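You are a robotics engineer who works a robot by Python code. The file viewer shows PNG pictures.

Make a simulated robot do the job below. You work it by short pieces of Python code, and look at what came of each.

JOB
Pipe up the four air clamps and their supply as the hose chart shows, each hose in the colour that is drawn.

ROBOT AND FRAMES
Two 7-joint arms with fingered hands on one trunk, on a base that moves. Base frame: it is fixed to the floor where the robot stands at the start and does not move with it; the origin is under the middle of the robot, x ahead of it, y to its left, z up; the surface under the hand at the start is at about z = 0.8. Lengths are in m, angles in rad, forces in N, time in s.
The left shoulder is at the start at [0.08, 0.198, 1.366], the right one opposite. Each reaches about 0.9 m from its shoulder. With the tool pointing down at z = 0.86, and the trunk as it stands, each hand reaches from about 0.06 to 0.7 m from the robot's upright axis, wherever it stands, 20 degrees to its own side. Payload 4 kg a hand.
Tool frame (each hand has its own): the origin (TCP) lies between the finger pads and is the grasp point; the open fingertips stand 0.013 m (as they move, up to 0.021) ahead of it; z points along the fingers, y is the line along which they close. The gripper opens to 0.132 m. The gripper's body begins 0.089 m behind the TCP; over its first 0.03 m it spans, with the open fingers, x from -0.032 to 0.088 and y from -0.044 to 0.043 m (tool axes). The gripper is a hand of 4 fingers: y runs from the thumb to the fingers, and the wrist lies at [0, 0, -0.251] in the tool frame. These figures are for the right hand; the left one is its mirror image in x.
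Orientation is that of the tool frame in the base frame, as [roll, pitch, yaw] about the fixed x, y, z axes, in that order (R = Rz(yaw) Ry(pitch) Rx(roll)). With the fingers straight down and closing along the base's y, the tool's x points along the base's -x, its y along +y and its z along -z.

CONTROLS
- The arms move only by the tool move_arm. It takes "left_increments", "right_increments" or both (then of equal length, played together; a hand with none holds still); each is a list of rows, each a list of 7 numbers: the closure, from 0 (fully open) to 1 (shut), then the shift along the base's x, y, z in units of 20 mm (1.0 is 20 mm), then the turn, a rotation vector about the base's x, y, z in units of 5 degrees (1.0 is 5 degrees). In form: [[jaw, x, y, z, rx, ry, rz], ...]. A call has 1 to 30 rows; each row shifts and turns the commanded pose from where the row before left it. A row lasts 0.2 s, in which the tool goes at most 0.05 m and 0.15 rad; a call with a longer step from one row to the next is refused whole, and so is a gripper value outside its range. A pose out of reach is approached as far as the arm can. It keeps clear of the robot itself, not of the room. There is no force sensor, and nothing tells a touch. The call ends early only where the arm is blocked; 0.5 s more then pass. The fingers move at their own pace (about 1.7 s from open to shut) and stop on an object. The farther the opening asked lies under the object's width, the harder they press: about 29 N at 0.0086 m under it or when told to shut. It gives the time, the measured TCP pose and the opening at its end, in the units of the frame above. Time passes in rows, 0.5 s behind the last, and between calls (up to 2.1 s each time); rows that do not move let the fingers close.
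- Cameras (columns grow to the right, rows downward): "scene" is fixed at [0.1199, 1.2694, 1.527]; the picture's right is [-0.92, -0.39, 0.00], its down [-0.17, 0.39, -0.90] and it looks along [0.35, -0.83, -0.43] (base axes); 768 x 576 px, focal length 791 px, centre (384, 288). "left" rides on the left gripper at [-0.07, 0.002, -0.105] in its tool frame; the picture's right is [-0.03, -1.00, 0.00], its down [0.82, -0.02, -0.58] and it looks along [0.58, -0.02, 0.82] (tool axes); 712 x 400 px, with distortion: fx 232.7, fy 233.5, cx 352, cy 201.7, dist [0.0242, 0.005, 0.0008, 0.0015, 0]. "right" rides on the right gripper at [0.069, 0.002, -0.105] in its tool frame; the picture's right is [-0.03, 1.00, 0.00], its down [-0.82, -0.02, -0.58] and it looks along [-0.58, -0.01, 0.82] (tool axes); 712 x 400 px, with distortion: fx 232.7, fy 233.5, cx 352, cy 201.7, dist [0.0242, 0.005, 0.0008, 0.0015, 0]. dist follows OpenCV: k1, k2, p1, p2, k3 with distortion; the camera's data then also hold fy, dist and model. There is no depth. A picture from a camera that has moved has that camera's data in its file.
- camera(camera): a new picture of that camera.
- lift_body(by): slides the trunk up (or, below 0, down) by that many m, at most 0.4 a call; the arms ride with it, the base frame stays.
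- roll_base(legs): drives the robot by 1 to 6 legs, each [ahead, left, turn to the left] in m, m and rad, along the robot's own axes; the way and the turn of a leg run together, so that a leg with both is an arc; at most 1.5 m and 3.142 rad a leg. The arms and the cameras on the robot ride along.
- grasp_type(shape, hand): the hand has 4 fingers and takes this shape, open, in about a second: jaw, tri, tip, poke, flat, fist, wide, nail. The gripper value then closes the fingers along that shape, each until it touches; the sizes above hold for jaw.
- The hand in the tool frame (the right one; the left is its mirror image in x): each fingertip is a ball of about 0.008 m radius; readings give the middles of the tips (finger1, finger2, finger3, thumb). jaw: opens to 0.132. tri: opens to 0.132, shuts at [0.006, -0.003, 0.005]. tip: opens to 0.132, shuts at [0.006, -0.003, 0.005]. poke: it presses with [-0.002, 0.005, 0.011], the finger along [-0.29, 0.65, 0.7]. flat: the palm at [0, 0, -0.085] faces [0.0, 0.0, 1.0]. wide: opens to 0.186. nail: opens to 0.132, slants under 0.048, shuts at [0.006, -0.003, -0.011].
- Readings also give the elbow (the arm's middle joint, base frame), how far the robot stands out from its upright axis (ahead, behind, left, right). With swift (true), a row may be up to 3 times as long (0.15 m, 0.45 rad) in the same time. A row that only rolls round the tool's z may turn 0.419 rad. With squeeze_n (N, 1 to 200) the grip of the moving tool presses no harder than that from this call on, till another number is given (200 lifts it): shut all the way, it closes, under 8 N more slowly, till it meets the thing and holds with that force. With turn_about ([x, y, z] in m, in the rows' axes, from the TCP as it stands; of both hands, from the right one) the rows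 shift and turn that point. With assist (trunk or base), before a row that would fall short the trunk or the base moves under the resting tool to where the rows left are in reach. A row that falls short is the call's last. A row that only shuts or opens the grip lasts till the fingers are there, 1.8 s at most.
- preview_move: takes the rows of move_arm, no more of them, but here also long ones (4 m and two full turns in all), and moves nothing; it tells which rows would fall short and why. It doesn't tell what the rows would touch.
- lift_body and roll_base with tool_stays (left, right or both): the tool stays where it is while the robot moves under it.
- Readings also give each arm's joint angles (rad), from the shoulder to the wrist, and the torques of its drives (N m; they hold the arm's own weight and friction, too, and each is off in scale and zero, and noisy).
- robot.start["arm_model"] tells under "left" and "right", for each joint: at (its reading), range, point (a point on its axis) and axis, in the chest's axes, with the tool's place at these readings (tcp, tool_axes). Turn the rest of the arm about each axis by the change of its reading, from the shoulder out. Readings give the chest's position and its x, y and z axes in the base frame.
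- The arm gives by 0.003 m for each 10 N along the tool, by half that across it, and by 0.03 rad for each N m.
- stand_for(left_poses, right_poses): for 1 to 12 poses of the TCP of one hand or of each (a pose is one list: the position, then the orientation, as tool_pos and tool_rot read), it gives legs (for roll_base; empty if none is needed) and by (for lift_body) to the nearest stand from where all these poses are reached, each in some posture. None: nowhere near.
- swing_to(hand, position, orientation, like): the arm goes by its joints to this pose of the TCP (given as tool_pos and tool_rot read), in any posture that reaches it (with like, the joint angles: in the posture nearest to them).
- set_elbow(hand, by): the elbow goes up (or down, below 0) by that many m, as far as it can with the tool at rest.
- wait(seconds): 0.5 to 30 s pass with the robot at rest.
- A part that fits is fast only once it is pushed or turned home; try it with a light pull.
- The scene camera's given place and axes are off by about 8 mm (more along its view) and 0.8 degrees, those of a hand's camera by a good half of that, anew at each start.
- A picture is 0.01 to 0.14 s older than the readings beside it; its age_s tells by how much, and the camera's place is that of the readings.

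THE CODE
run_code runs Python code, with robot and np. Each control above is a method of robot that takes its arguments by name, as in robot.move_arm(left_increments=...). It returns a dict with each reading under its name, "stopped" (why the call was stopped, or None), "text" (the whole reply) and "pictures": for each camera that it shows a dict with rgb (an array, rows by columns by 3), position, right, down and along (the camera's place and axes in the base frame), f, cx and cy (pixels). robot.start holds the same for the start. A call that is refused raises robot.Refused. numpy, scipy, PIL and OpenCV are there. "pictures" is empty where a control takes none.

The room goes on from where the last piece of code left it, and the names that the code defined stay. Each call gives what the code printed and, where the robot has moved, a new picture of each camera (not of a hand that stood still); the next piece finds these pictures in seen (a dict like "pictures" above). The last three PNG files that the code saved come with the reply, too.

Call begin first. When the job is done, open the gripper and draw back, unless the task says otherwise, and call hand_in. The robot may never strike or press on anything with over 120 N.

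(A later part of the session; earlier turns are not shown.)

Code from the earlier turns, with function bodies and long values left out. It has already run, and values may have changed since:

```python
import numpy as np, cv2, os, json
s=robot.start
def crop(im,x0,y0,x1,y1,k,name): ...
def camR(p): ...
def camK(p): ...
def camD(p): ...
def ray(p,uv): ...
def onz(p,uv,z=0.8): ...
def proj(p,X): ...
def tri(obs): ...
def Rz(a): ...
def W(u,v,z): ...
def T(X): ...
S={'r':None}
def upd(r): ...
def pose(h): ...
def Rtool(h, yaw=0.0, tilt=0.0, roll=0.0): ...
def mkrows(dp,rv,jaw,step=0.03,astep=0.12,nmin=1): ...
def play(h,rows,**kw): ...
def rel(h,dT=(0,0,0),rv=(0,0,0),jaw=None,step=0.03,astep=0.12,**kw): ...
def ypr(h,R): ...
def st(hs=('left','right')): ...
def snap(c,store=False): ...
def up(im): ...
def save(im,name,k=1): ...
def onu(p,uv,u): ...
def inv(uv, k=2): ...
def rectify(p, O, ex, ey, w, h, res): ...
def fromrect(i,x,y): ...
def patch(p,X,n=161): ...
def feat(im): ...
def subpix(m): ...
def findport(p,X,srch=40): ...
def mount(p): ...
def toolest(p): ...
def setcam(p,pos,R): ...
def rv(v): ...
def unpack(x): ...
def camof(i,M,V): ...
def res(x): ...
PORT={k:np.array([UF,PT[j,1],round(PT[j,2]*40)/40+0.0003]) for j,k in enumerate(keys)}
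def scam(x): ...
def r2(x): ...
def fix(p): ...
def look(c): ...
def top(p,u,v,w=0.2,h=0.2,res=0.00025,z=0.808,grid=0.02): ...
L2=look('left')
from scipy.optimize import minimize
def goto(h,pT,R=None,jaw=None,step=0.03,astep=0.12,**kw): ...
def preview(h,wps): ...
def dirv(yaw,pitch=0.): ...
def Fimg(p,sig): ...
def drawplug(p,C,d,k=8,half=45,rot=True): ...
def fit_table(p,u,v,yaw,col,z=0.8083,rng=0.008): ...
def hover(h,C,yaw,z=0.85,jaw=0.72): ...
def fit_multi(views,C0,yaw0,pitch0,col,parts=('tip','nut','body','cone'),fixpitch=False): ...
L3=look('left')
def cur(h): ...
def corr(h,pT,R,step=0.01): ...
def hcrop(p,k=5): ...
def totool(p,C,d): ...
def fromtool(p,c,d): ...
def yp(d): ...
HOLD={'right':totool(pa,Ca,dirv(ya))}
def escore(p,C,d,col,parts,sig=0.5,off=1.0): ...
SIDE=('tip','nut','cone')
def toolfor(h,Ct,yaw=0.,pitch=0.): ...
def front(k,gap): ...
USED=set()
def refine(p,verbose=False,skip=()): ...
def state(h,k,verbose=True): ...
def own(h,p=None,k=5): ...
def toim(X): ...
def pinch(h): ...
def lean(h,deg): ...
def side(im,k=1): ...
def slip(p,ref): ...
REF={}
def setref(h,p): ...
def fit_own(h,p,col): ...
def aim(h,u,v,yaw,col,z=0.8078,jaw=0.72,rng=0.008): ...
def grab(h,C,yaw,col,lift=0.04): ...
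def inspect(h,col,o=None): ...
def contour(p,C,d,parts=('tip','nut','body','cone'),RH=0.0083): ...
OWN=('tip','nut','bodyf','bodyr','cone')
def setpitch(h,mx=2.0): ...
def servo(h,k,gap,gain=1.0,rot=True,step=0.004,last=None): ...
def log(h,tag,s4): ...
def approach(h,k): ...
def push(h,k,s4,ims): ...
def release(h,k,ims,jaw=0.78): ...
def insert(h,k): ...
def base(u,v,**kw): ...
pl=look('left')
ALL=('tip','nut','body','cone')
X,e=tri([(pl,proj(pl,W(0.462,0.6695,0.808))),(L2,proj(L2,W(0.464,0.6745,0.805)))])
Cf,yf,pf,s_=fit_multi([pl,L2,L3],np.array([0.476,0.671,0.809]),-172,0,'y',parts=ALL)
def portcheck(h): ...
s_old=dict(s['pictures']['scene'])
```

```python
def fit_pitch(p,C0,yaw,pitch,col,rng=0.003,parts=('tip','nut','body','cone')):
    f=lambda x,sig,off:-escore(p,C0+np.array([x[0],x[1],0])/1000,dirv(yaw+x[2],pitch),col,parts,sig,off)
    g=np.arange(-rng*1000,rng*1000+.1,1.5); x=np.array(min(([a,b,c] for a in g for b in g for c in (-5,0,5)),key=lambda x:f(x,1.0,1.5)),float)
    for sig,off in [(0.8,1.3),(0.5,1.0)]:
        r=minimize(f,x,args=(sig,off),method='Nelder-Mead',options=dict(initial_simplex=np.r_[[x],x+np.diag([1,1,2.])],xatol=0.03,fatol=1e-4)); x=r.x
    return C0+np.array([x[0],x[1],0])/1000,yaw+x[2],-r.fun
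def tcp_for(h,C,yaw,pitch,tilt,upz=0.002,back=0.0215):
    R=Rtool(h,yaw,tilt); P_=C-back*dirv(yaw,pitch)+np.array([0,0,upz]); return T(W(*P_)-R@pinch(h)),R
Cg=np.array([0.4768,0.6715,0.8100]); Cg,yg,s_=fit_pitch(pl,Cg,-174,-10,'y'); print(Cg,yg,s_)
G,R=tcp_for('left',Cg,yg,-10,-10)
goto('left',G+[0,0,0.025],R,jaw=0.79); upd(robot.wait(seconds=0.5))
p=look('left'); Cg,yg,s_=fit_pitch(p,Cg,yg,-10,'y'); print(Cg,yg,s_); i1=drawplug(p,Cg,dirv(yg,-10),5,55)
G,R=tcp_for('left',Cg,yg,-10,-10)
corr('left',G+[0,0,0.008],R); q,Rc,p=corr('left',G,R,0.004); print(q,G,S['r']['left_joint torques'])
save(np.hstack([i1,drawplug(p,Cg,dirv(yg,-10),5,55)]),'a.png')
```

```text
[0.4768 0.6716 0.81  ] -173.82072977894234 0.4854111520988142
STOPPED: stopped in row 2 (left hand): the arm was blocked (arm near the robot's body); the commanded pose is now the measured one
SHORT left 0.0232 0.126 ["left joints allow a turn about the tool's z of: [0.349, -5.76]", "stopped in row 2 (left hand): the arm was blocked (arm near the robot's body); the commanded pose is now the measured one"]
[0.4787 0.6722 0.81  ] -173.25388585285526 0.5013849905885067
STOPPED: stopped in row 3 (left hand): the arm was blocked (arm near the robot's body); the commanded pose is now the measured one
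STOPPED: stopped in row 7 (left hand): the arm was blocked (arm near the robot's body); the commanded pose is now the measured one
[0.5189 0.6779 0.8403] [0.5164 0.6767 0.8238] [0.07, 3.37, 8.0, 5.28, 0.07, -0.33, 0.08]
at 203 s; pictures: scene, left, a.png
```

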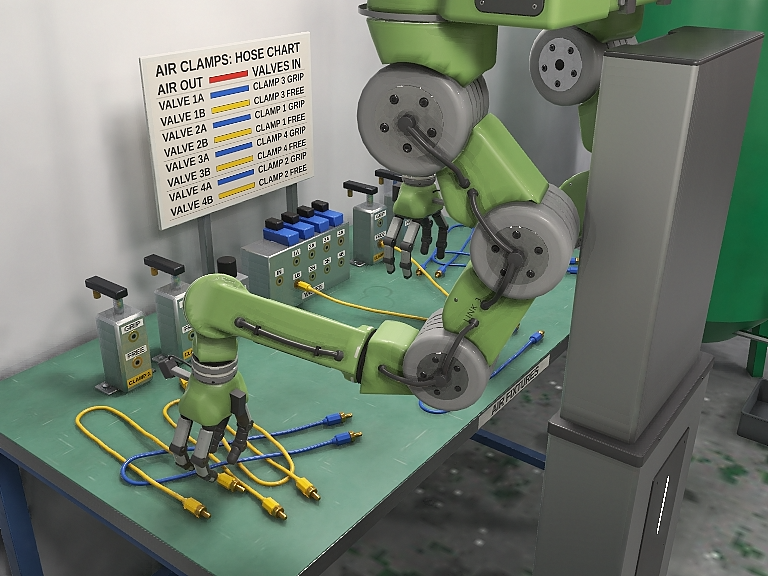

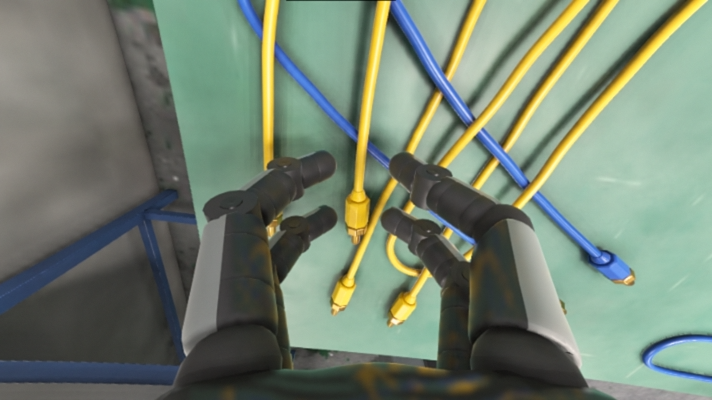

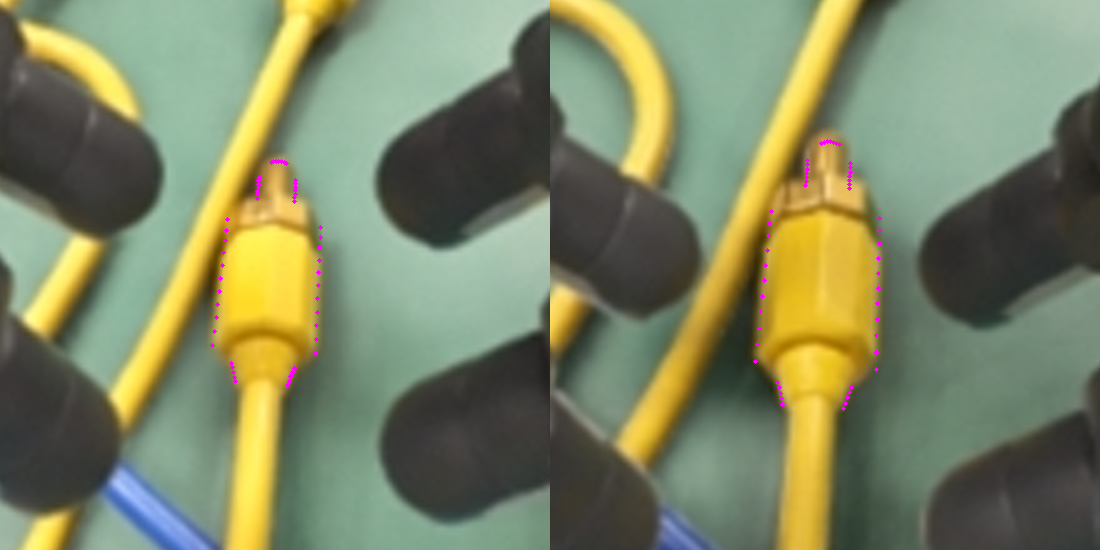

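```python
rel('left',(0.0,0,0.04))
base(0.06,0.40)
goto('left',G+[0,0,0.06],R); goto('left',G+[0,0,0.02],R); upd(robot.wait(seconds=0.5))
p=look('left'); Cg,yg,s_=fit_pitch(p,Cg,yg,-10,'y'); print(Cg,yg,s_)
G,R=tcp_for('left',Cg,yg,-10,-10)
corr('left',G+[0,0,0.008],R); q,Rc,p=corr('left',G,R,0.004); print(q,G,S['r']['left_joint torques'],S['r']['left_elbow'])
save(drawplug(p,Cg,dirv(yg,-10),5,55),'a.png')
```

```text
STOPPED: stopped in row 1 (left hand): the arm was blocked (arm near the robot's body); the commanded pose is now the measured one
base [0.0613 0.3984] 0.3
[0.4765 0.6723 0.81  ] -173.16896300044544 0.5327794024019168
[0.5144 0.6749 0.8235] [0.5142 0.6768 0.8238] [0.28, 6.3, 9.04, 5.57, 0.21, -0.59, 0.05] [0.3174, 0.5417, 1.0723]
at 209 s; pictures: scene, right, left, a.png
```

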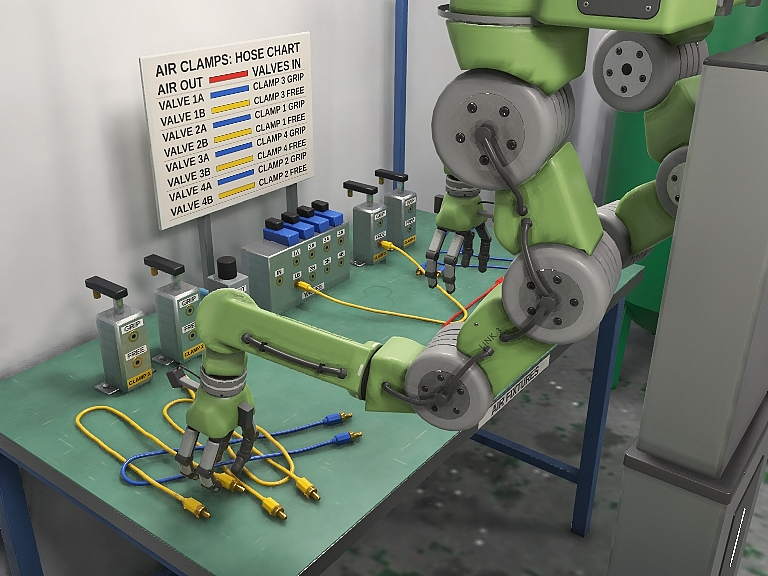

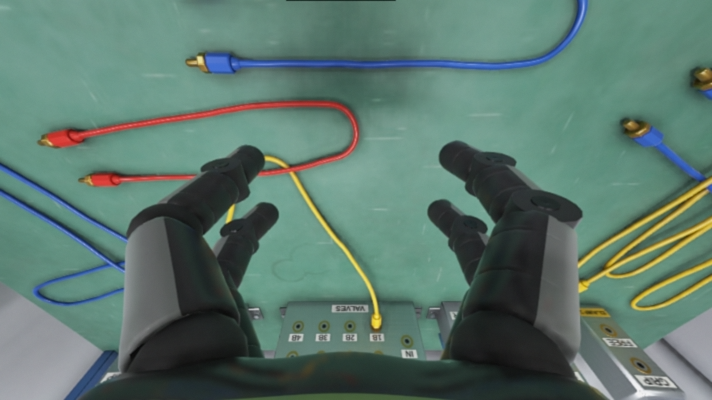

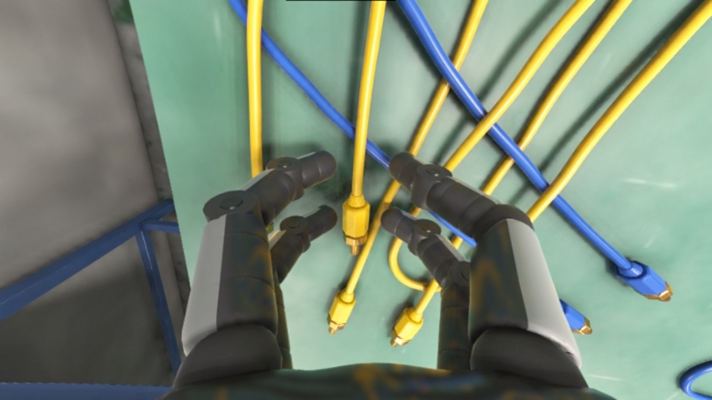

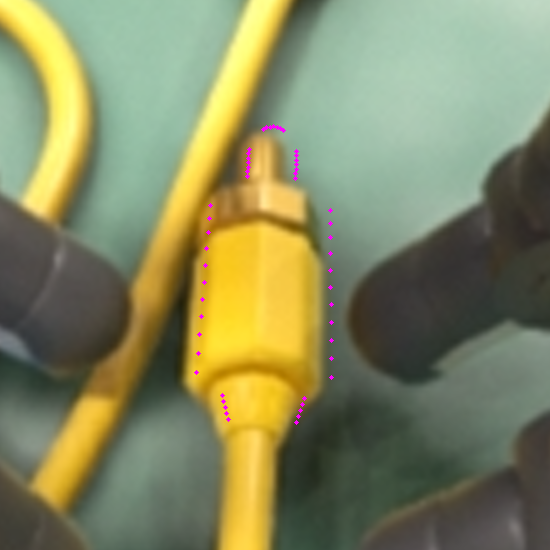

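```python
def close_lift(h,C,d,col,lift=0.04):
    p=look(h); HOLD[h]=totool(p,C,d)
    rel(h,jaw=0.86); rel(h,jaw=1.0); upd(robot.wait(seconds=0.5))
    rel(h,(0,0,lift),step=0.008); p=look(h)
    HOLD[h],s_=fit_own(h,p,col); setref(h,p); print('hold',HOLD[h],round(s_,2),S['r'][h+'_fingertips'])
    return own(h,p,4)
rel('left',(0,0.002,-0.0005))
save(close_lift('left',Cg,dirv(yg,-10),'y',0.06),'a.png')
```

```text
hold (array([ 0.0401, -0.0018,  0.0048]), array([ 0.9995, -0.0218, -0.022 ])) 0.31 [[-0.0183, 0.0048, 0.0062], [0.0176, 0.0126, 0.0054], [0.0175, -0.0124, 0.0049], [-0.0188, -0.0029, 0.0049]]
at 215 s; pictures: scene, left, a.png
```

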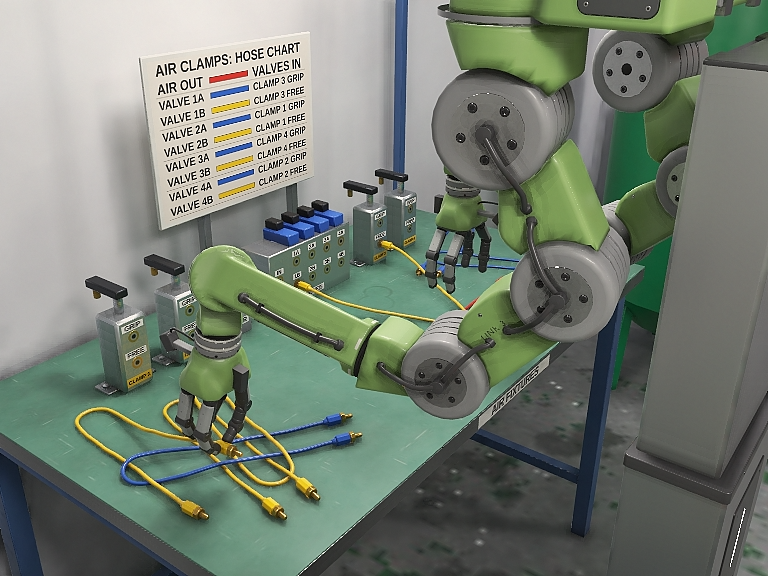

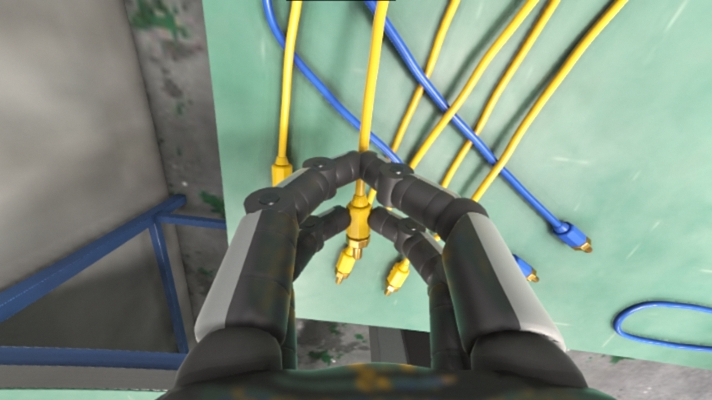

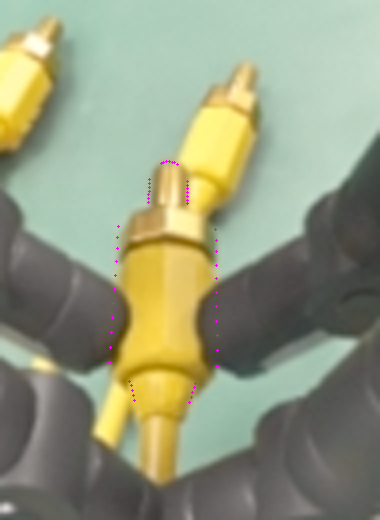

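```python
goto('left',(0.53,0.60,0.93),Rtool('left',-130))
goto('left',(0.56,0.53,0.94),Rtool('left',-80))
base(0.167,0.40,tool_stays='left')
goto('left',(0.63,0.52,0.94),Rtool('left',-35))
goto('left',(0.67,0.56,0.91),Rtool('left',0))
print(slip(look('left'),REF['left'])); st()
```

```text
base [0.1627 0.3999] 0.4
[-1.43  8.    0.3 ]
left T [0.6705 0.5626 0.9128] yaw,tilt,roll [-0.3  0.2 -0.2] w 0.0 q [-0.096, 0.026, 0.597, 1.332, 2.128, 2.541, 0.639]
right T [0.5519 0.1505 0.9588] yaw,tilt,roll [0.5 0.1 0. ] w 0.0926 q [0.187, -0.674, 1.255, 1.426, 2.014, 2.676, 0.257]
base [0.1626 0.4   ] 0.4 chest z 1.3678 t 226.1
at 226 s; pictures: scene, right, left
```

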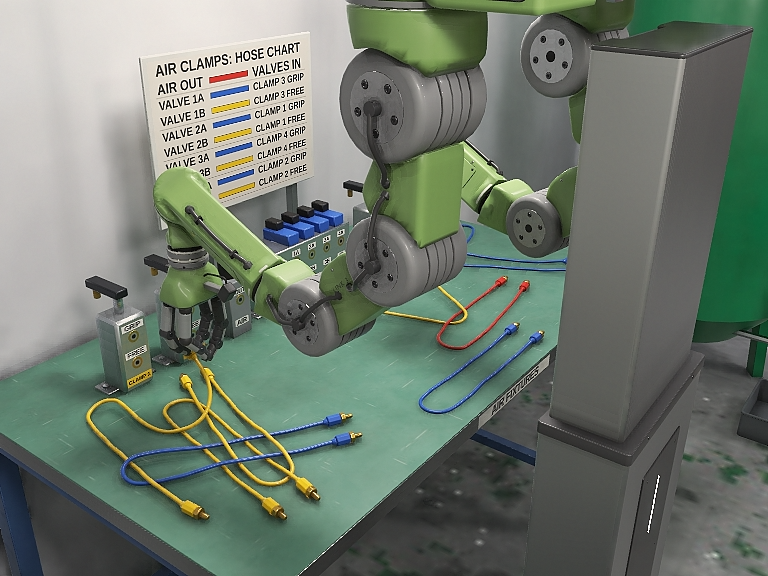

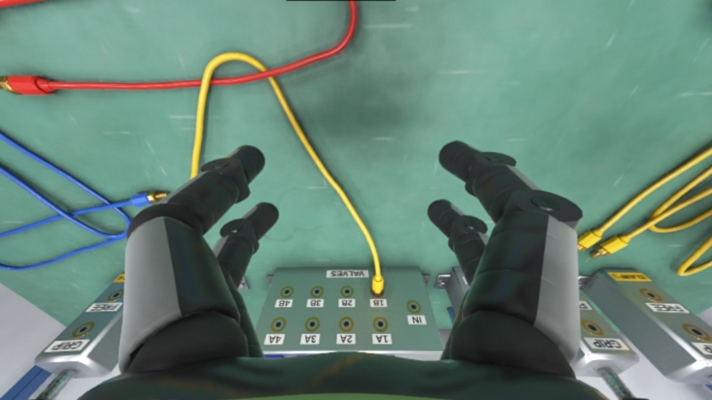

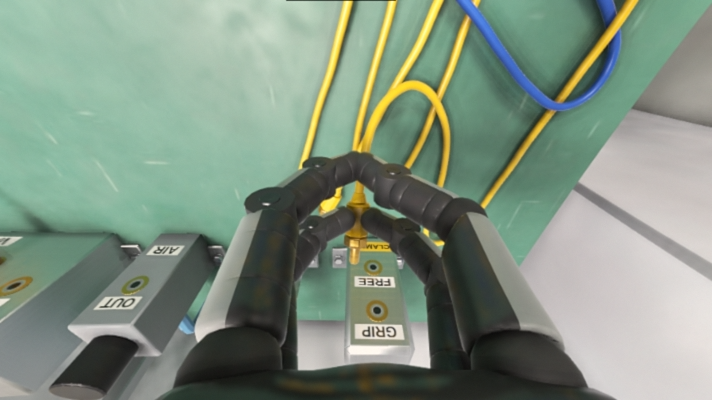

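```python
def watch(o,v,z=0.92,u=0.69):
    sg=1 if o=='right' else -1
    p0=T(pose(o)[0])
    goto(o,((p0[0]+u)/2,v-sg*0.19,max(z,0.93)),Rtool(o,sg*45,8),jaw=0.3)
    goto(o,(u,v-sg*0.14,z),Rtool(o,sg*90,15)); upd(robot.wait(seconds=0.5))
watch('right',0.5626)
p=look('left'); q=look('right'); C,d=fromtool(p,*HOLD['left'])
save(np.hstack([drawplug(p,C,d,6,48),drawplug(q,C,d,8,36)]),'a.png'); print(S['r']['left_fingertips'])
```

```text
[[-0.0173, 0.003, 0.0063], [0.0177, 0.0103, 0.0052], [0.0181, -0.0088, 0.0043], [-0.0191, -0.0008, 0.0037]]
at 231 s; pictures: scene, right, a.png
```

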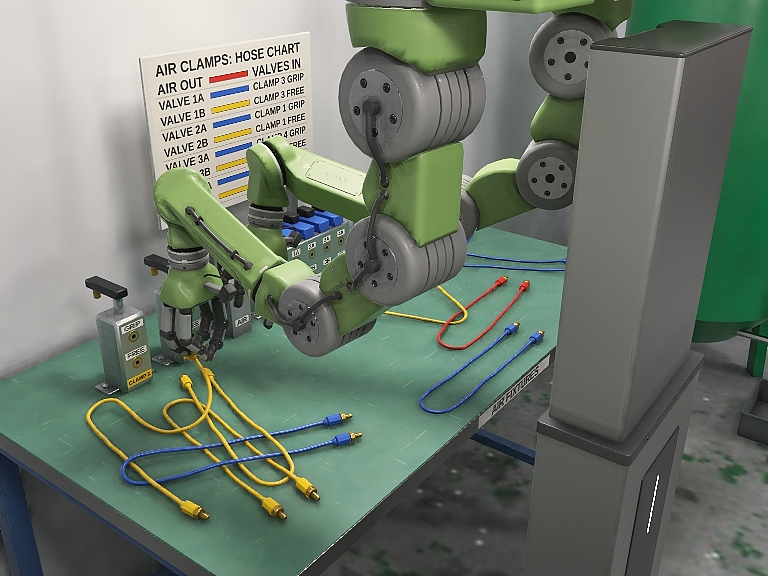

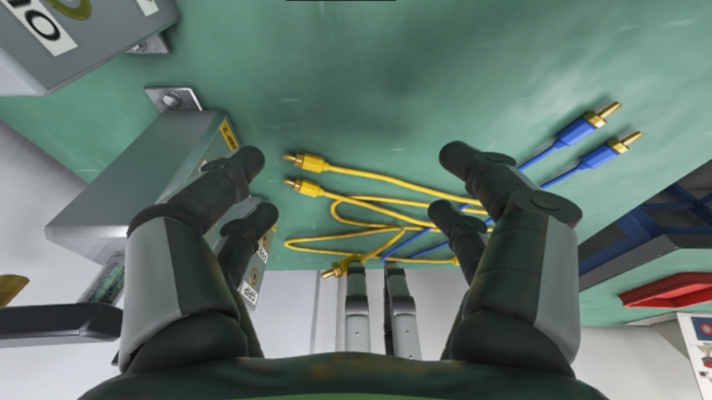

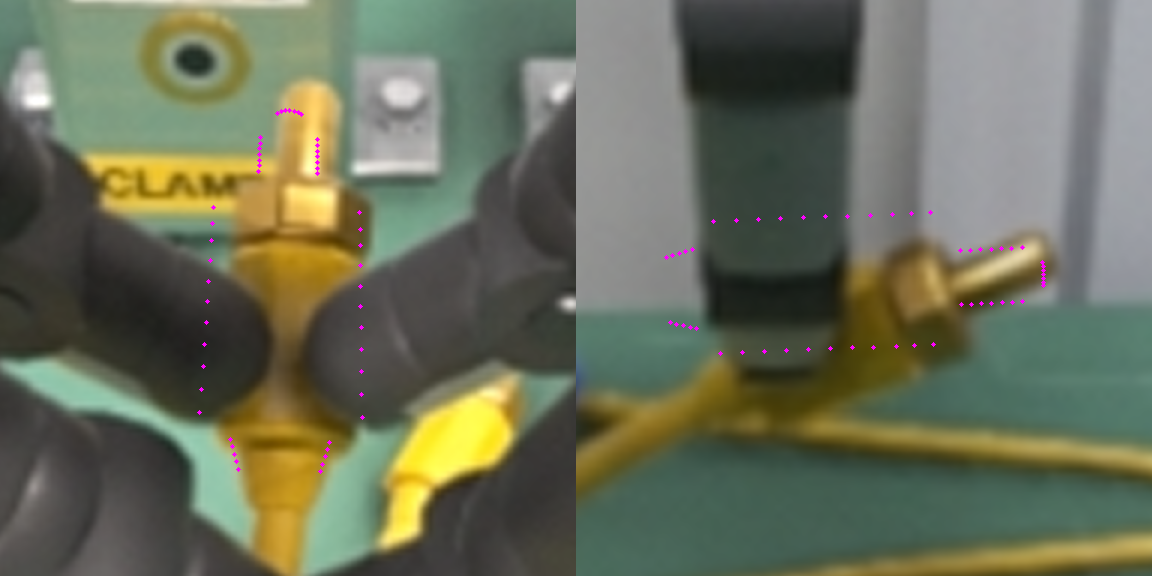

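```python
goto('right',(0.62,0.22,0.95),Rtool('right',45,8)); goto('right',(0.56,0.12,0.96),Rtool('right',0))
goto('left',(0.66,0.42,0.88),Rtool('left',-55),step=0.02)
goto('left',(0.66,0.40,0.828),Rtool('left',-60),step=0.01)
rel('left',jaw=0.72); upd(robot.wait(seconds=0.5)); rel('left',(0,0,0.04),step=0.01)
p=look('left'); save(top(p,0.67,0.40,0.24,0.2,0.0004,grid=0.02),'a.png'); st('left')
```

```text
left T [0.6599 0.3972 0.8691] yaw,tilt,roll [-59.8   0.5   0.3] w 0.037 q [-0.461, 0.195, 0.398, 1.218, 2.33, 2.258, 0.164]
base [0.1626 0.4   ] 0.4 chest z 1.3665 t 242.7
at 243 s; pictures: scene, right, left, a.png
```

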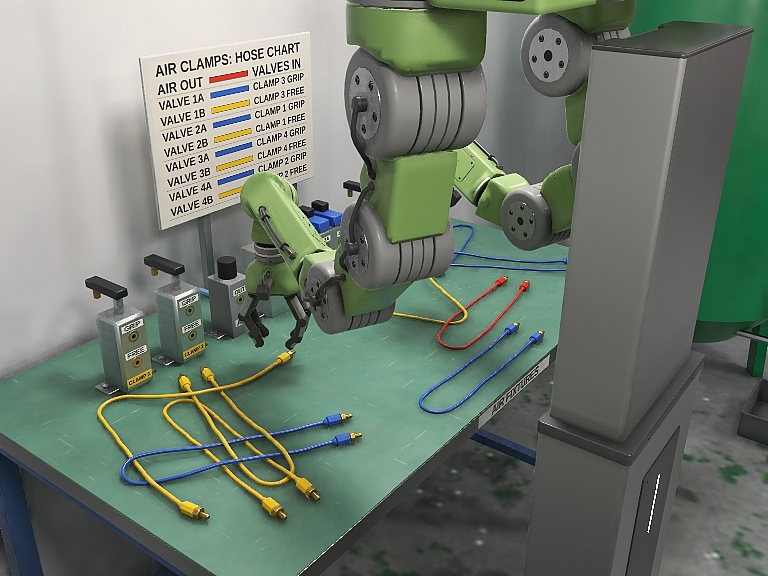

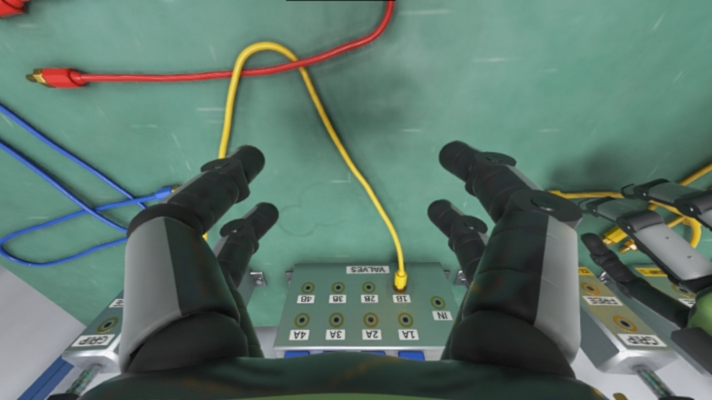

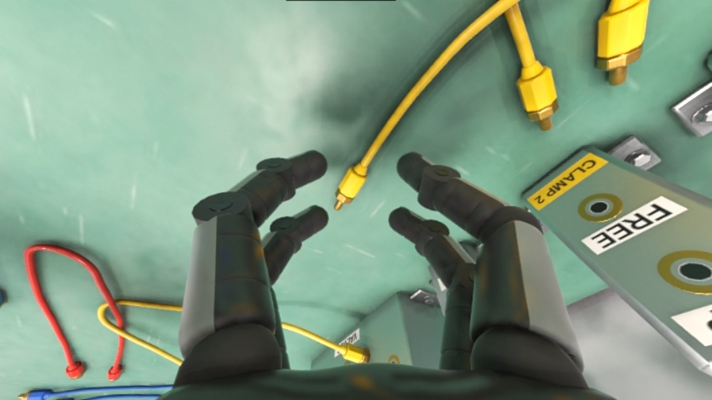

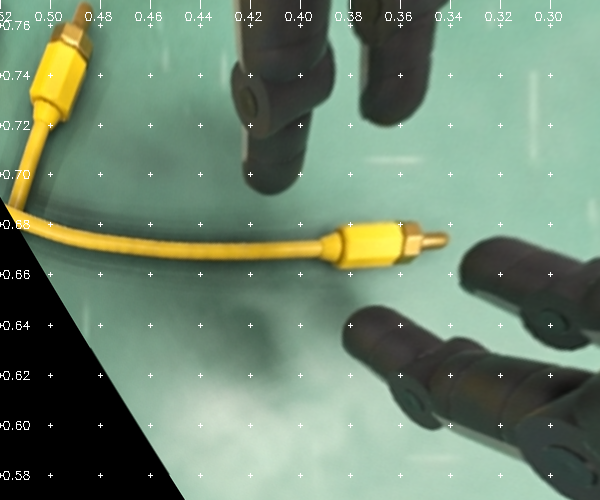

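```python
C,yw,s_,im1=aim('left',0.673,0.353,-85,'y')
assert s_>0.3
im2=grab('left',C,yw,'y')
goto('left',(0.65,0.46,0.90),Rtool('left',-45))
goto('left',(0.68,0.57,0.90),Rtool('left',0))
watch('right',0.57,0.915)
save(np.hstack([im2[20:500],inspect('left','y')]),'a.png'); print(S['r']['left_fingertips'])
```

```text
fit [0.6728 0.3545 0.8078] -86.2 0.53
fit [0.673  0.3548 0.8078] -86.1 0.5
grasp at [0.6693 0.3939 0.8147] want [0.6704 0.3942]
hold (array([ 0.0341, -0.0014,  0.0049]), array([ 0.9973, -0.0697, -0.0219])) 0.36 [[-0.0173, 0.0125, 0.0063], [0.0181, 0.0136, 0.005], [0.0179, -0.0126, 0.006], [-0.0192, -0.0078, 0.0071]]
inspect: tip change mm [ 5.2  2.6 -6.7] yaw,pitch [3.9 1.3] -> 5.9 -3.2 score 0.38 slip [-0.45 -0.56  0.79]
hold (array([ 0.0393, -0.0036,  0.0106]), array([ 0.9929, -0.104 ,  0.0577]))
[[-0.0173, 0.0125, 0.0063], [0.0181, 0.0136, 0.005], [0.0179, -0.0126, 0.006], [-0.0192, -0.0078, 0.0071]]
at 260 s; pictures: scene, right, left, a.png
```

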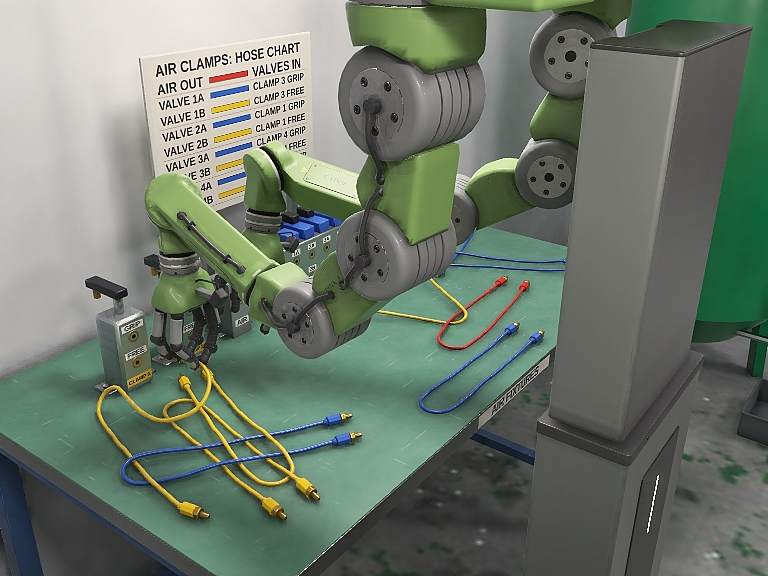

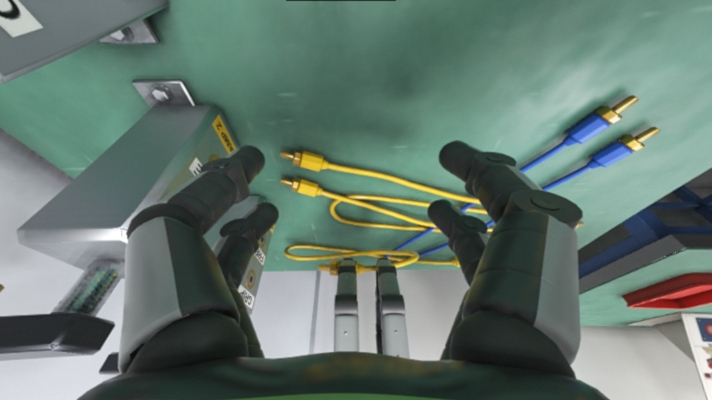

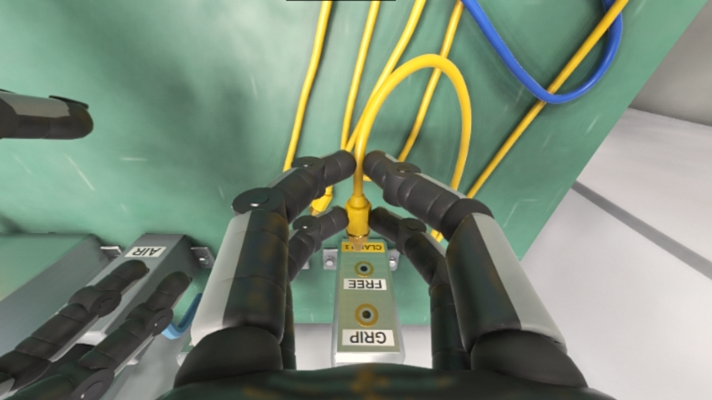

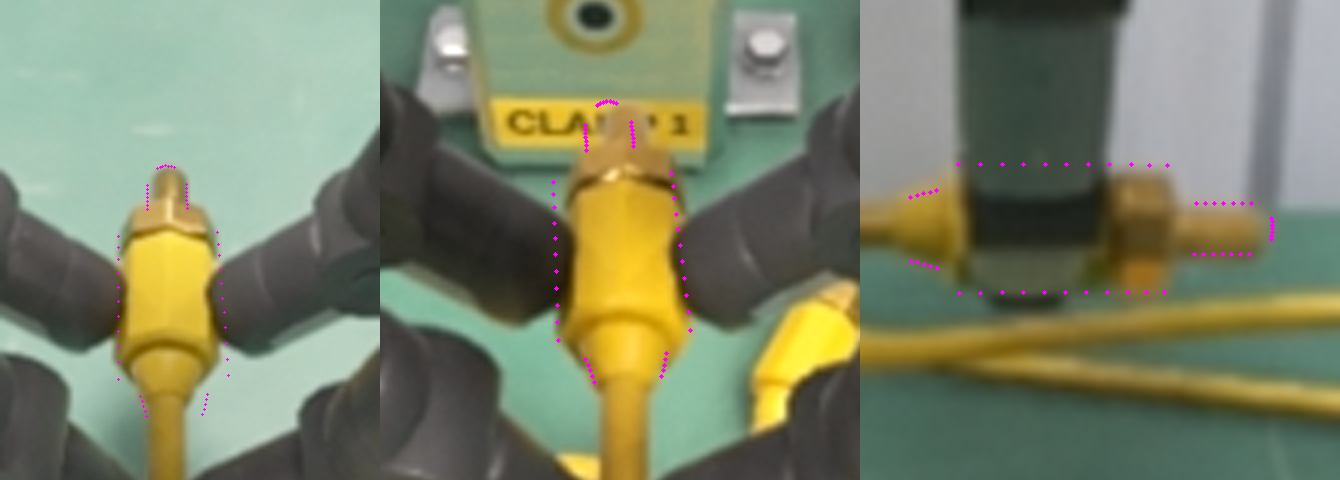

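```python
def inspect(h,col,o=None,fresh=False):
    o=o or ('left' if h=='right' else 'right'); sg=-1 if h=='right' else 1
    p=refine(look(h)); q=refine(look(o)); C,d=fromtool(p,*HOLD[h]); t0_=C+0.013*d
    def sc2(C,d,sig,off): return escore(p,C,d,col,OWN,sig,off)+escore(q,C,d,col,SIDE,sig,off)
    cand=[]
    for x in (0.034,0.036,0.038,0.040,0.042,0.044):
        for z in (0.003,0.005,0.007):
            for y in (-0.0015,0,0.0015):
                for pt_ in (-4,1,6):
                    dt=np.array([sg*np.cos(np.radians(pt_)),0,-np.sin(np.radians(pt_))]); c=np.array([sg*x,-sg*0.0014+y,z])
                    cand.append((sc2(*fromtool(p,c,dt),0.8,1.3),len(cand),c,dt))
    cand.sort(reverse=True); starts=[fromtool(p,c[2],c[3]) for c in cand[:2]]+[(C,d)]
    best=None
    for C1,d1 in starts:
        y1,p1=yp(d1); x=np.zeros(5)
        for sig,off in [(0.8,1.3),(0.5,1.0)]:
            r=minimize(lambda x:-sc2(C1+x[:3]/1000,dirv(y1+x[3],p1+x[4]),sig,off),x,method='Nelder-Mead',options=dict(initial_simplex=np.r_[[x],x+np.diag([.7,.7,.7,2,2.])],xatol=0.04,fatol=2e-4)); x=r.x
        if best is None or r.fun<best[0]: best=(r.fun,C1+x[:3]/1000,y1+x[3],p1+x[4])
    _,Cf,yf,pf=best; df=dirv(yf,pf)
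    print('inspect: tip change mm',((Cf+0.013*df-t0_)*1000).round(1),'yaw,pitch',np.round(yp(d),1),'->',round(yf,1),round(pf,1),'score',round(-best[0]/2,2),'slip',slip(p,REF[h]))
    HOLD[h]=totool(p,Cf,df); setref(h,p); print('hold',HOLD[h])
    return np.hstack([drawplug(p,Cf,df,5,48),drawplug(q,Cf,df,8,30)])
goto('left',(0.635,0.585,0.885),Rtool('left',0)); goto('right',(0.66,0.44,0.90),Rtool('right',90,15)); upd(robot.wait(seconds=0.5))
save(inspect('left','y'),'a.png')
```

```text
inspect: tip change mm [-1.4 -2.8  1.3] yaw,pitch [ 6.4 -3.5] -> 3.2 -3.1 score 0.38 slip [-0.17  0.07  0.97]
hold (array([ 0.0379, -0.0015,  0.0094]), array([ 0.9975, -0.0491,  0.0517]))
at 262 s; pictures: scene, right, left, a.png
```

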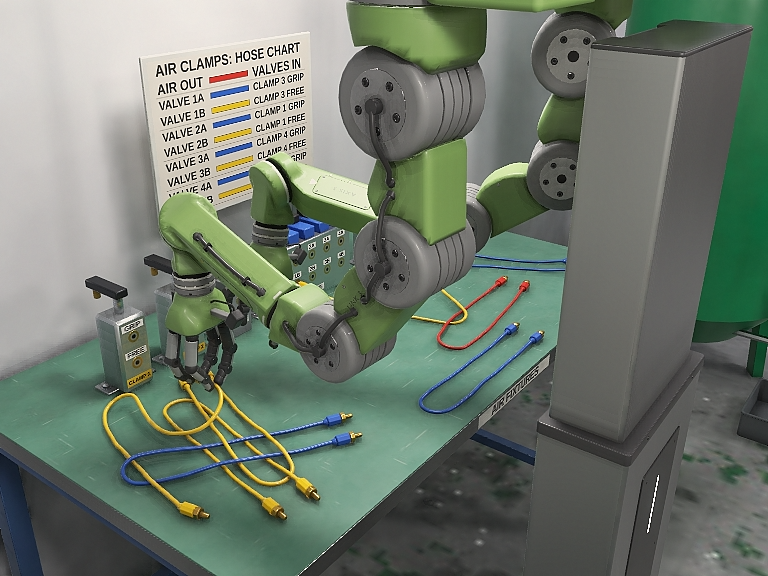

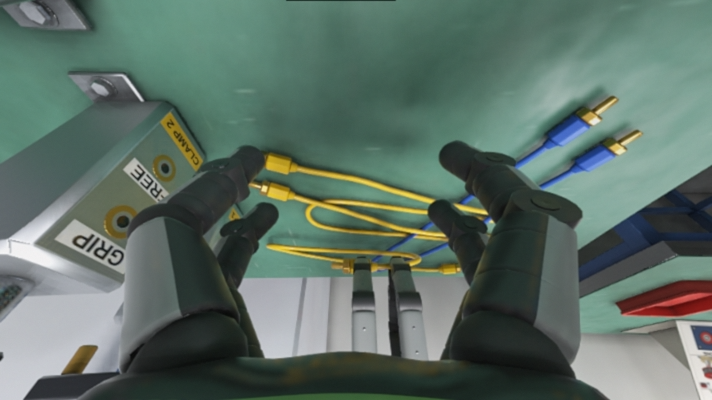

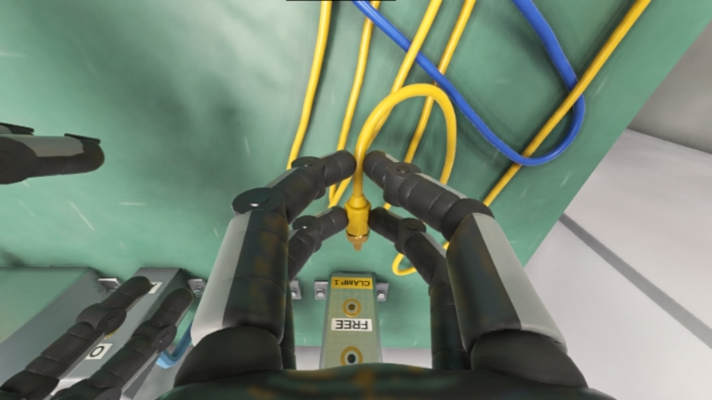

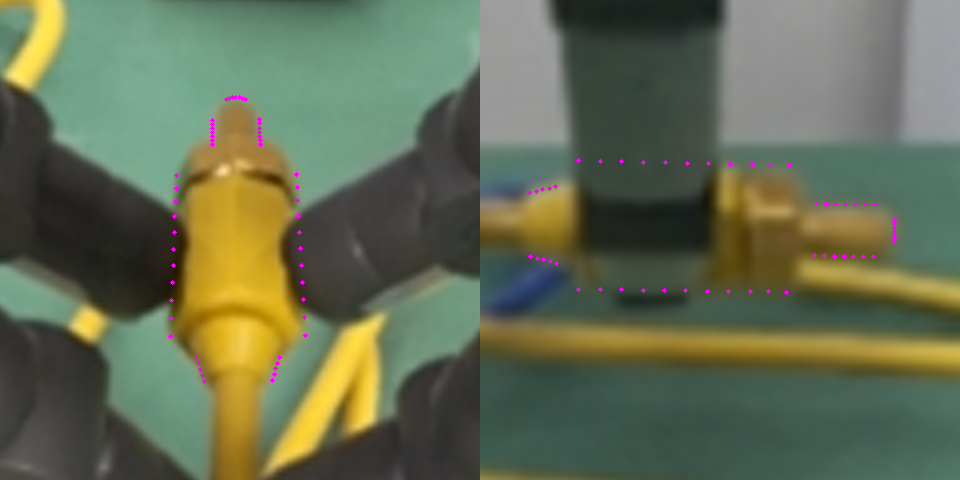

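```python
def push(h,k,s4,ims):
    cmd=s4[3][0]; ims.append(own(h,s4[0],3)); clicked=False; cor=np.zeros(2)
    for i,dx in enumerate([0.004,0.004,0.004,0.003,0.003,0.002,0.002,0.002,0.002,0.002]):
        e=s4[3]; c=-0.5*np.clip(e[1:],-0.002,0.002)*(abs(e[1:])>0.0004); c=np.clip(cor+c,-0.003,0.003)-cor; cor+=c
        rel(h,(dx,c[0],c[1]),step=0.002); cmd+=dx; prev=s4[3][0]; s4=state(h,k,False); sl=log(h,'c%.1f'%(cmd*1000),s4)
        depth=s4[3][0]+sl[1]/1.2/1000
        if i==1:
            ims.append(own(h,s4[0],3))
            if depth<0.0015: print('BLOCKED at the face'); rel(h,(-0.01,0,0),step=0.003); return False
        if max(abs(sl[:2]))>4.5: print('SLIPPING'); ims.append(own(h,s4[0],3)); rel(h,(-(cmd-s4[3][0])+0.001,0,0),step=0.003); return False
        if depth>0.011 and cmd>0.0195 and s4[3][0]-prev<0.0012: break
    ims.append(own(h,s4[0],3)); d0=s4[3][0]; back=cmd-d0+0.006
    rel(h,(-back,-cor[0],-cor[1]),step=0.002); s5=state(h,k,False); sl=log(h,'pull',s5); ims.append(own(h,s5[0],3))
    rel(h,(0.005,0,0),step=0.002)
    ok=depth>0.011 and s5[3][0]>d0-0.0034
    print('depth',round(depth*1000,1),'OK' if ok else 'NOT SURE'); return ok
print(insert('left','C1F'))
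```

```text
20     tip [-19.4   0.7  -0.5] yp [0.2 0.2] slip [ 0.35 -0.45  0.95] tq 13.15 -0.44
0.012  tip [-11.2   0.2  -0.2] yp [0.2 0.1] slip [ 0.27 -0.43  0.93] tq 12.74 -0.44
0.006  tip [-6.8 -0.7  0.7] yp [0.1 0.1] slip [ 0.24 -0.45  0.92] tq 13.23 -0.23
0.0025 tip [-3.1  0.2 -0.6] yp [0.1 0.1] slip [ 0.24 -0.47  0.91] tq 13.01 -0.37
c0.9   tip [1.6 0.3 0.3] yp [0.1 0.1] slip [ 0.25 -0.69  0.9 ] tq 14.12 -0.5
c4.9   tip [ 3.6  0.5 -0. ] yp [ 0.2 -0.1] slip [ 0.29 -1.15  0.88] tq 15.62 -1.48
c8.9   tip [7.1 0.3 1. ] yp [ 0.2 -0.1] slip [ 0.23 -1.08  0.86] tq 17.02 -1.87
c11.9  tip [ 8.6  0.  -1.1] yp [ 0.2 -0.2] slip [ 0.18 -2.19  0.84] tq 18.37 -3.06
c14.9  tip [ 9.9 -0.2 -0.9] yp [ 0.2 -0.4] slip [ 0.07 -2.99  0.84] tq 19.98 -3.9
c16.9  tip [10.8 -0.3 -1.8] yp [ 0.3 -0.4] slip [ 0.11 -3.44  0.83] tq 21.33 -5.08
c18.9  tip [14.8 -0.2 -1.1] yp [ 0.2 -0.4] slip [ 0.13 -3.73  0.79] tq 19.46 -3.99
c20.9  tip [15.3 -0.  -0.4] yp [ 0.2 -0.4] slip [-0.12 -3.75  0.79] tq 21.36 -4.77
pull   tip [12.7 -0.3  2. ] yp [0.1 0.4] slip [ 0.5  -1.54  0.82] tq 11.89 0.93
depth 12.1 OK
True
at 281 s; pictures: scene, left, a.png
```

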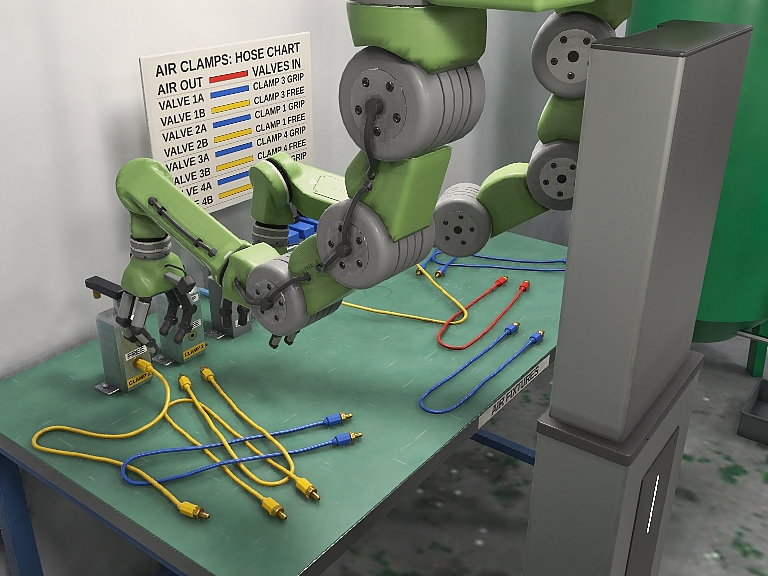

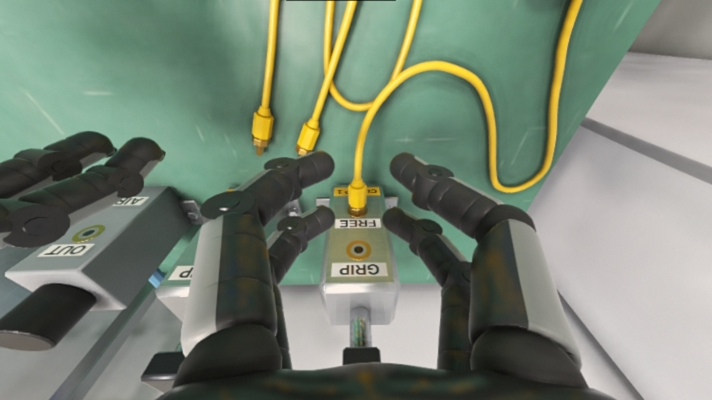

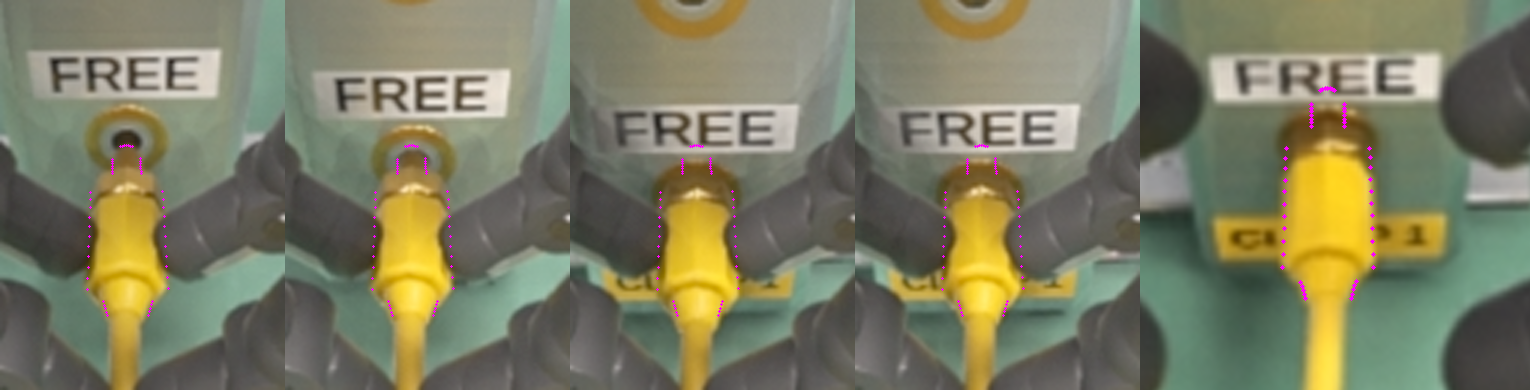

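```python
goto('left',(0.62,0.70,0.94),Rtool('left',0)); goto('left',(0.52,0.74,0.94),Rtool('left',-30))
goto('right',(0.64,0.46,0.92),Rtool('right',0),jaw=0.74)
C,yw,s_,im1=aim('right',0.755,0.488,-15,'y',jaw=0.74)
assert s_>0.3
im2=grab('right',C,yw,'y')
save(np.hstack([im1,im2[20:500]]),'a.png'); st()
```

```text
fit [0.7528 0.4898 0.8078] -21.0 0.44
fit [0.7532 0.4901 0.8078] -21.0 0.42
grasp at [0.7175 0.5044 0.815 ] want [0.7163 0.5043]
hold (array([-0.0371,  0.0005,  0.0049]), array([-0.9994, -0.0271, -0.022 ])) 0.3 [[0.0177, 0.0087, 0.0067], [-0.0183, 0.0126, 0.0049], [-0.0181, -0.0124, 0.0046], [0.0179, -0.0084, 0.0058]]
left T [0.5196 0.7391 0.9382] yaw,tilt,roll [-30.   -0.   -0.2] w 0.0296 q [0.456, -0.611, 1.105, 1.494, 2.049, 2.635, -0.511]
right T [0.7179 0.5047 0.8548] yaw,tilt,roll [-21.1   0.3  -0.1] w 0.0004 q [-0.559, 0.686, 0.115, 0.754, 2.532, 1.887, 1.904]
base [0.1626 0.4   ] 0.4 chest z 1.3692 t 297.5
at 298 s; pictures: scene, right, left, a.png
```

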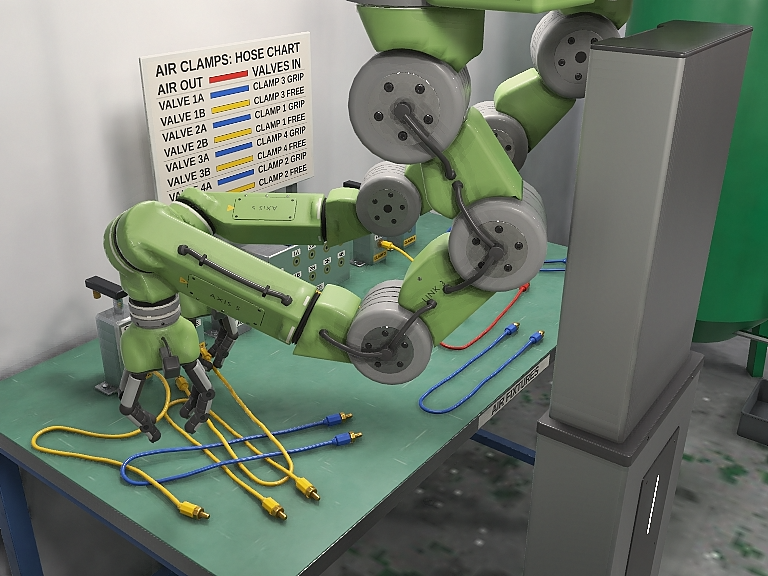

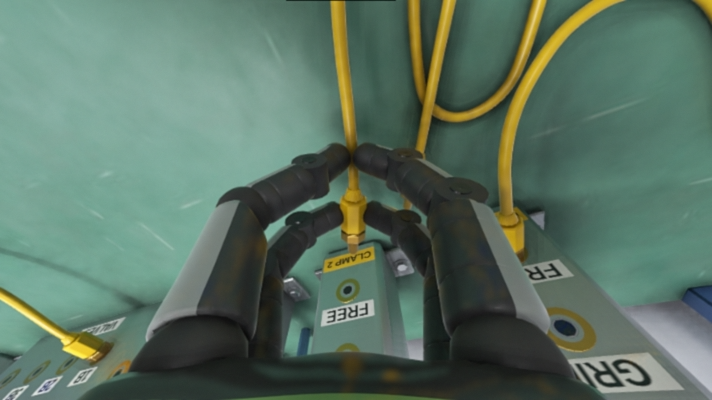

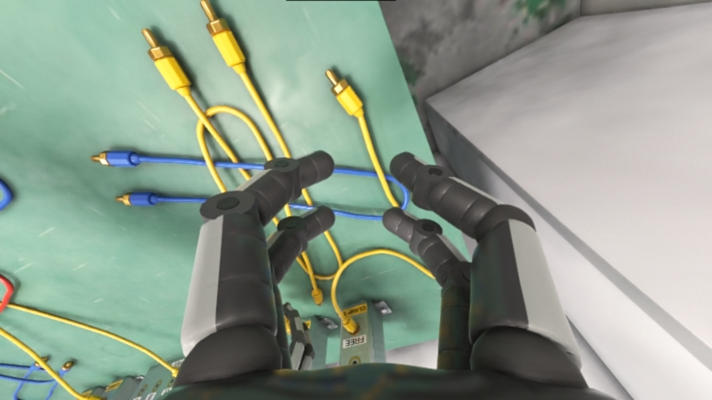

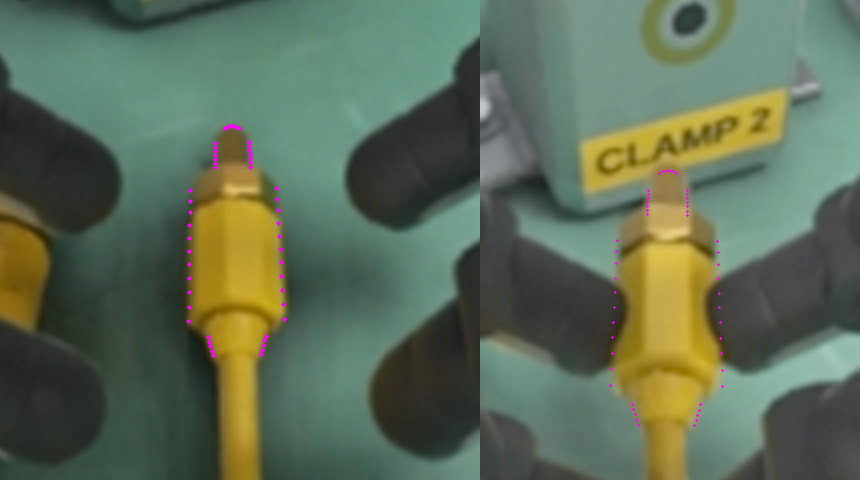

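```python
def sceneview(x0=0,y0=300,x1=560,y1=560,k=1.5):
    return side(look('scene')['rgb'][y0:y1,x0:x1],k)
goto('right',(0.60,0.40,0.89),Rtool('right',-55),step=0.02)
goto('right',(0.50,0.31,0.88),Rtool('right',-80),step=0.02); v1=sceneview()
goto('right',(0.49,0.19,0.88),Rtool('right',-88),step=0.015); v2=sceneview()
save(np.vstack([v1,v2]),'a.png'); print(slip(look('right'),REF['right'])); st('right')
```

```text
[0.5  0.83 0.36]
right T [0.4861 0.1895 0.8766] yaw,tilt,roll [-87.7   0.2  -0.3] w 0.0003 q [0.068, -0.553, 0.529, 1.948, 2.157, 2.498, 2.059]
base [0.1626 0.4   ] 0.4 chest z 1.3697 t 304.8
at 305 s; pictures: scene, right, a.png
```

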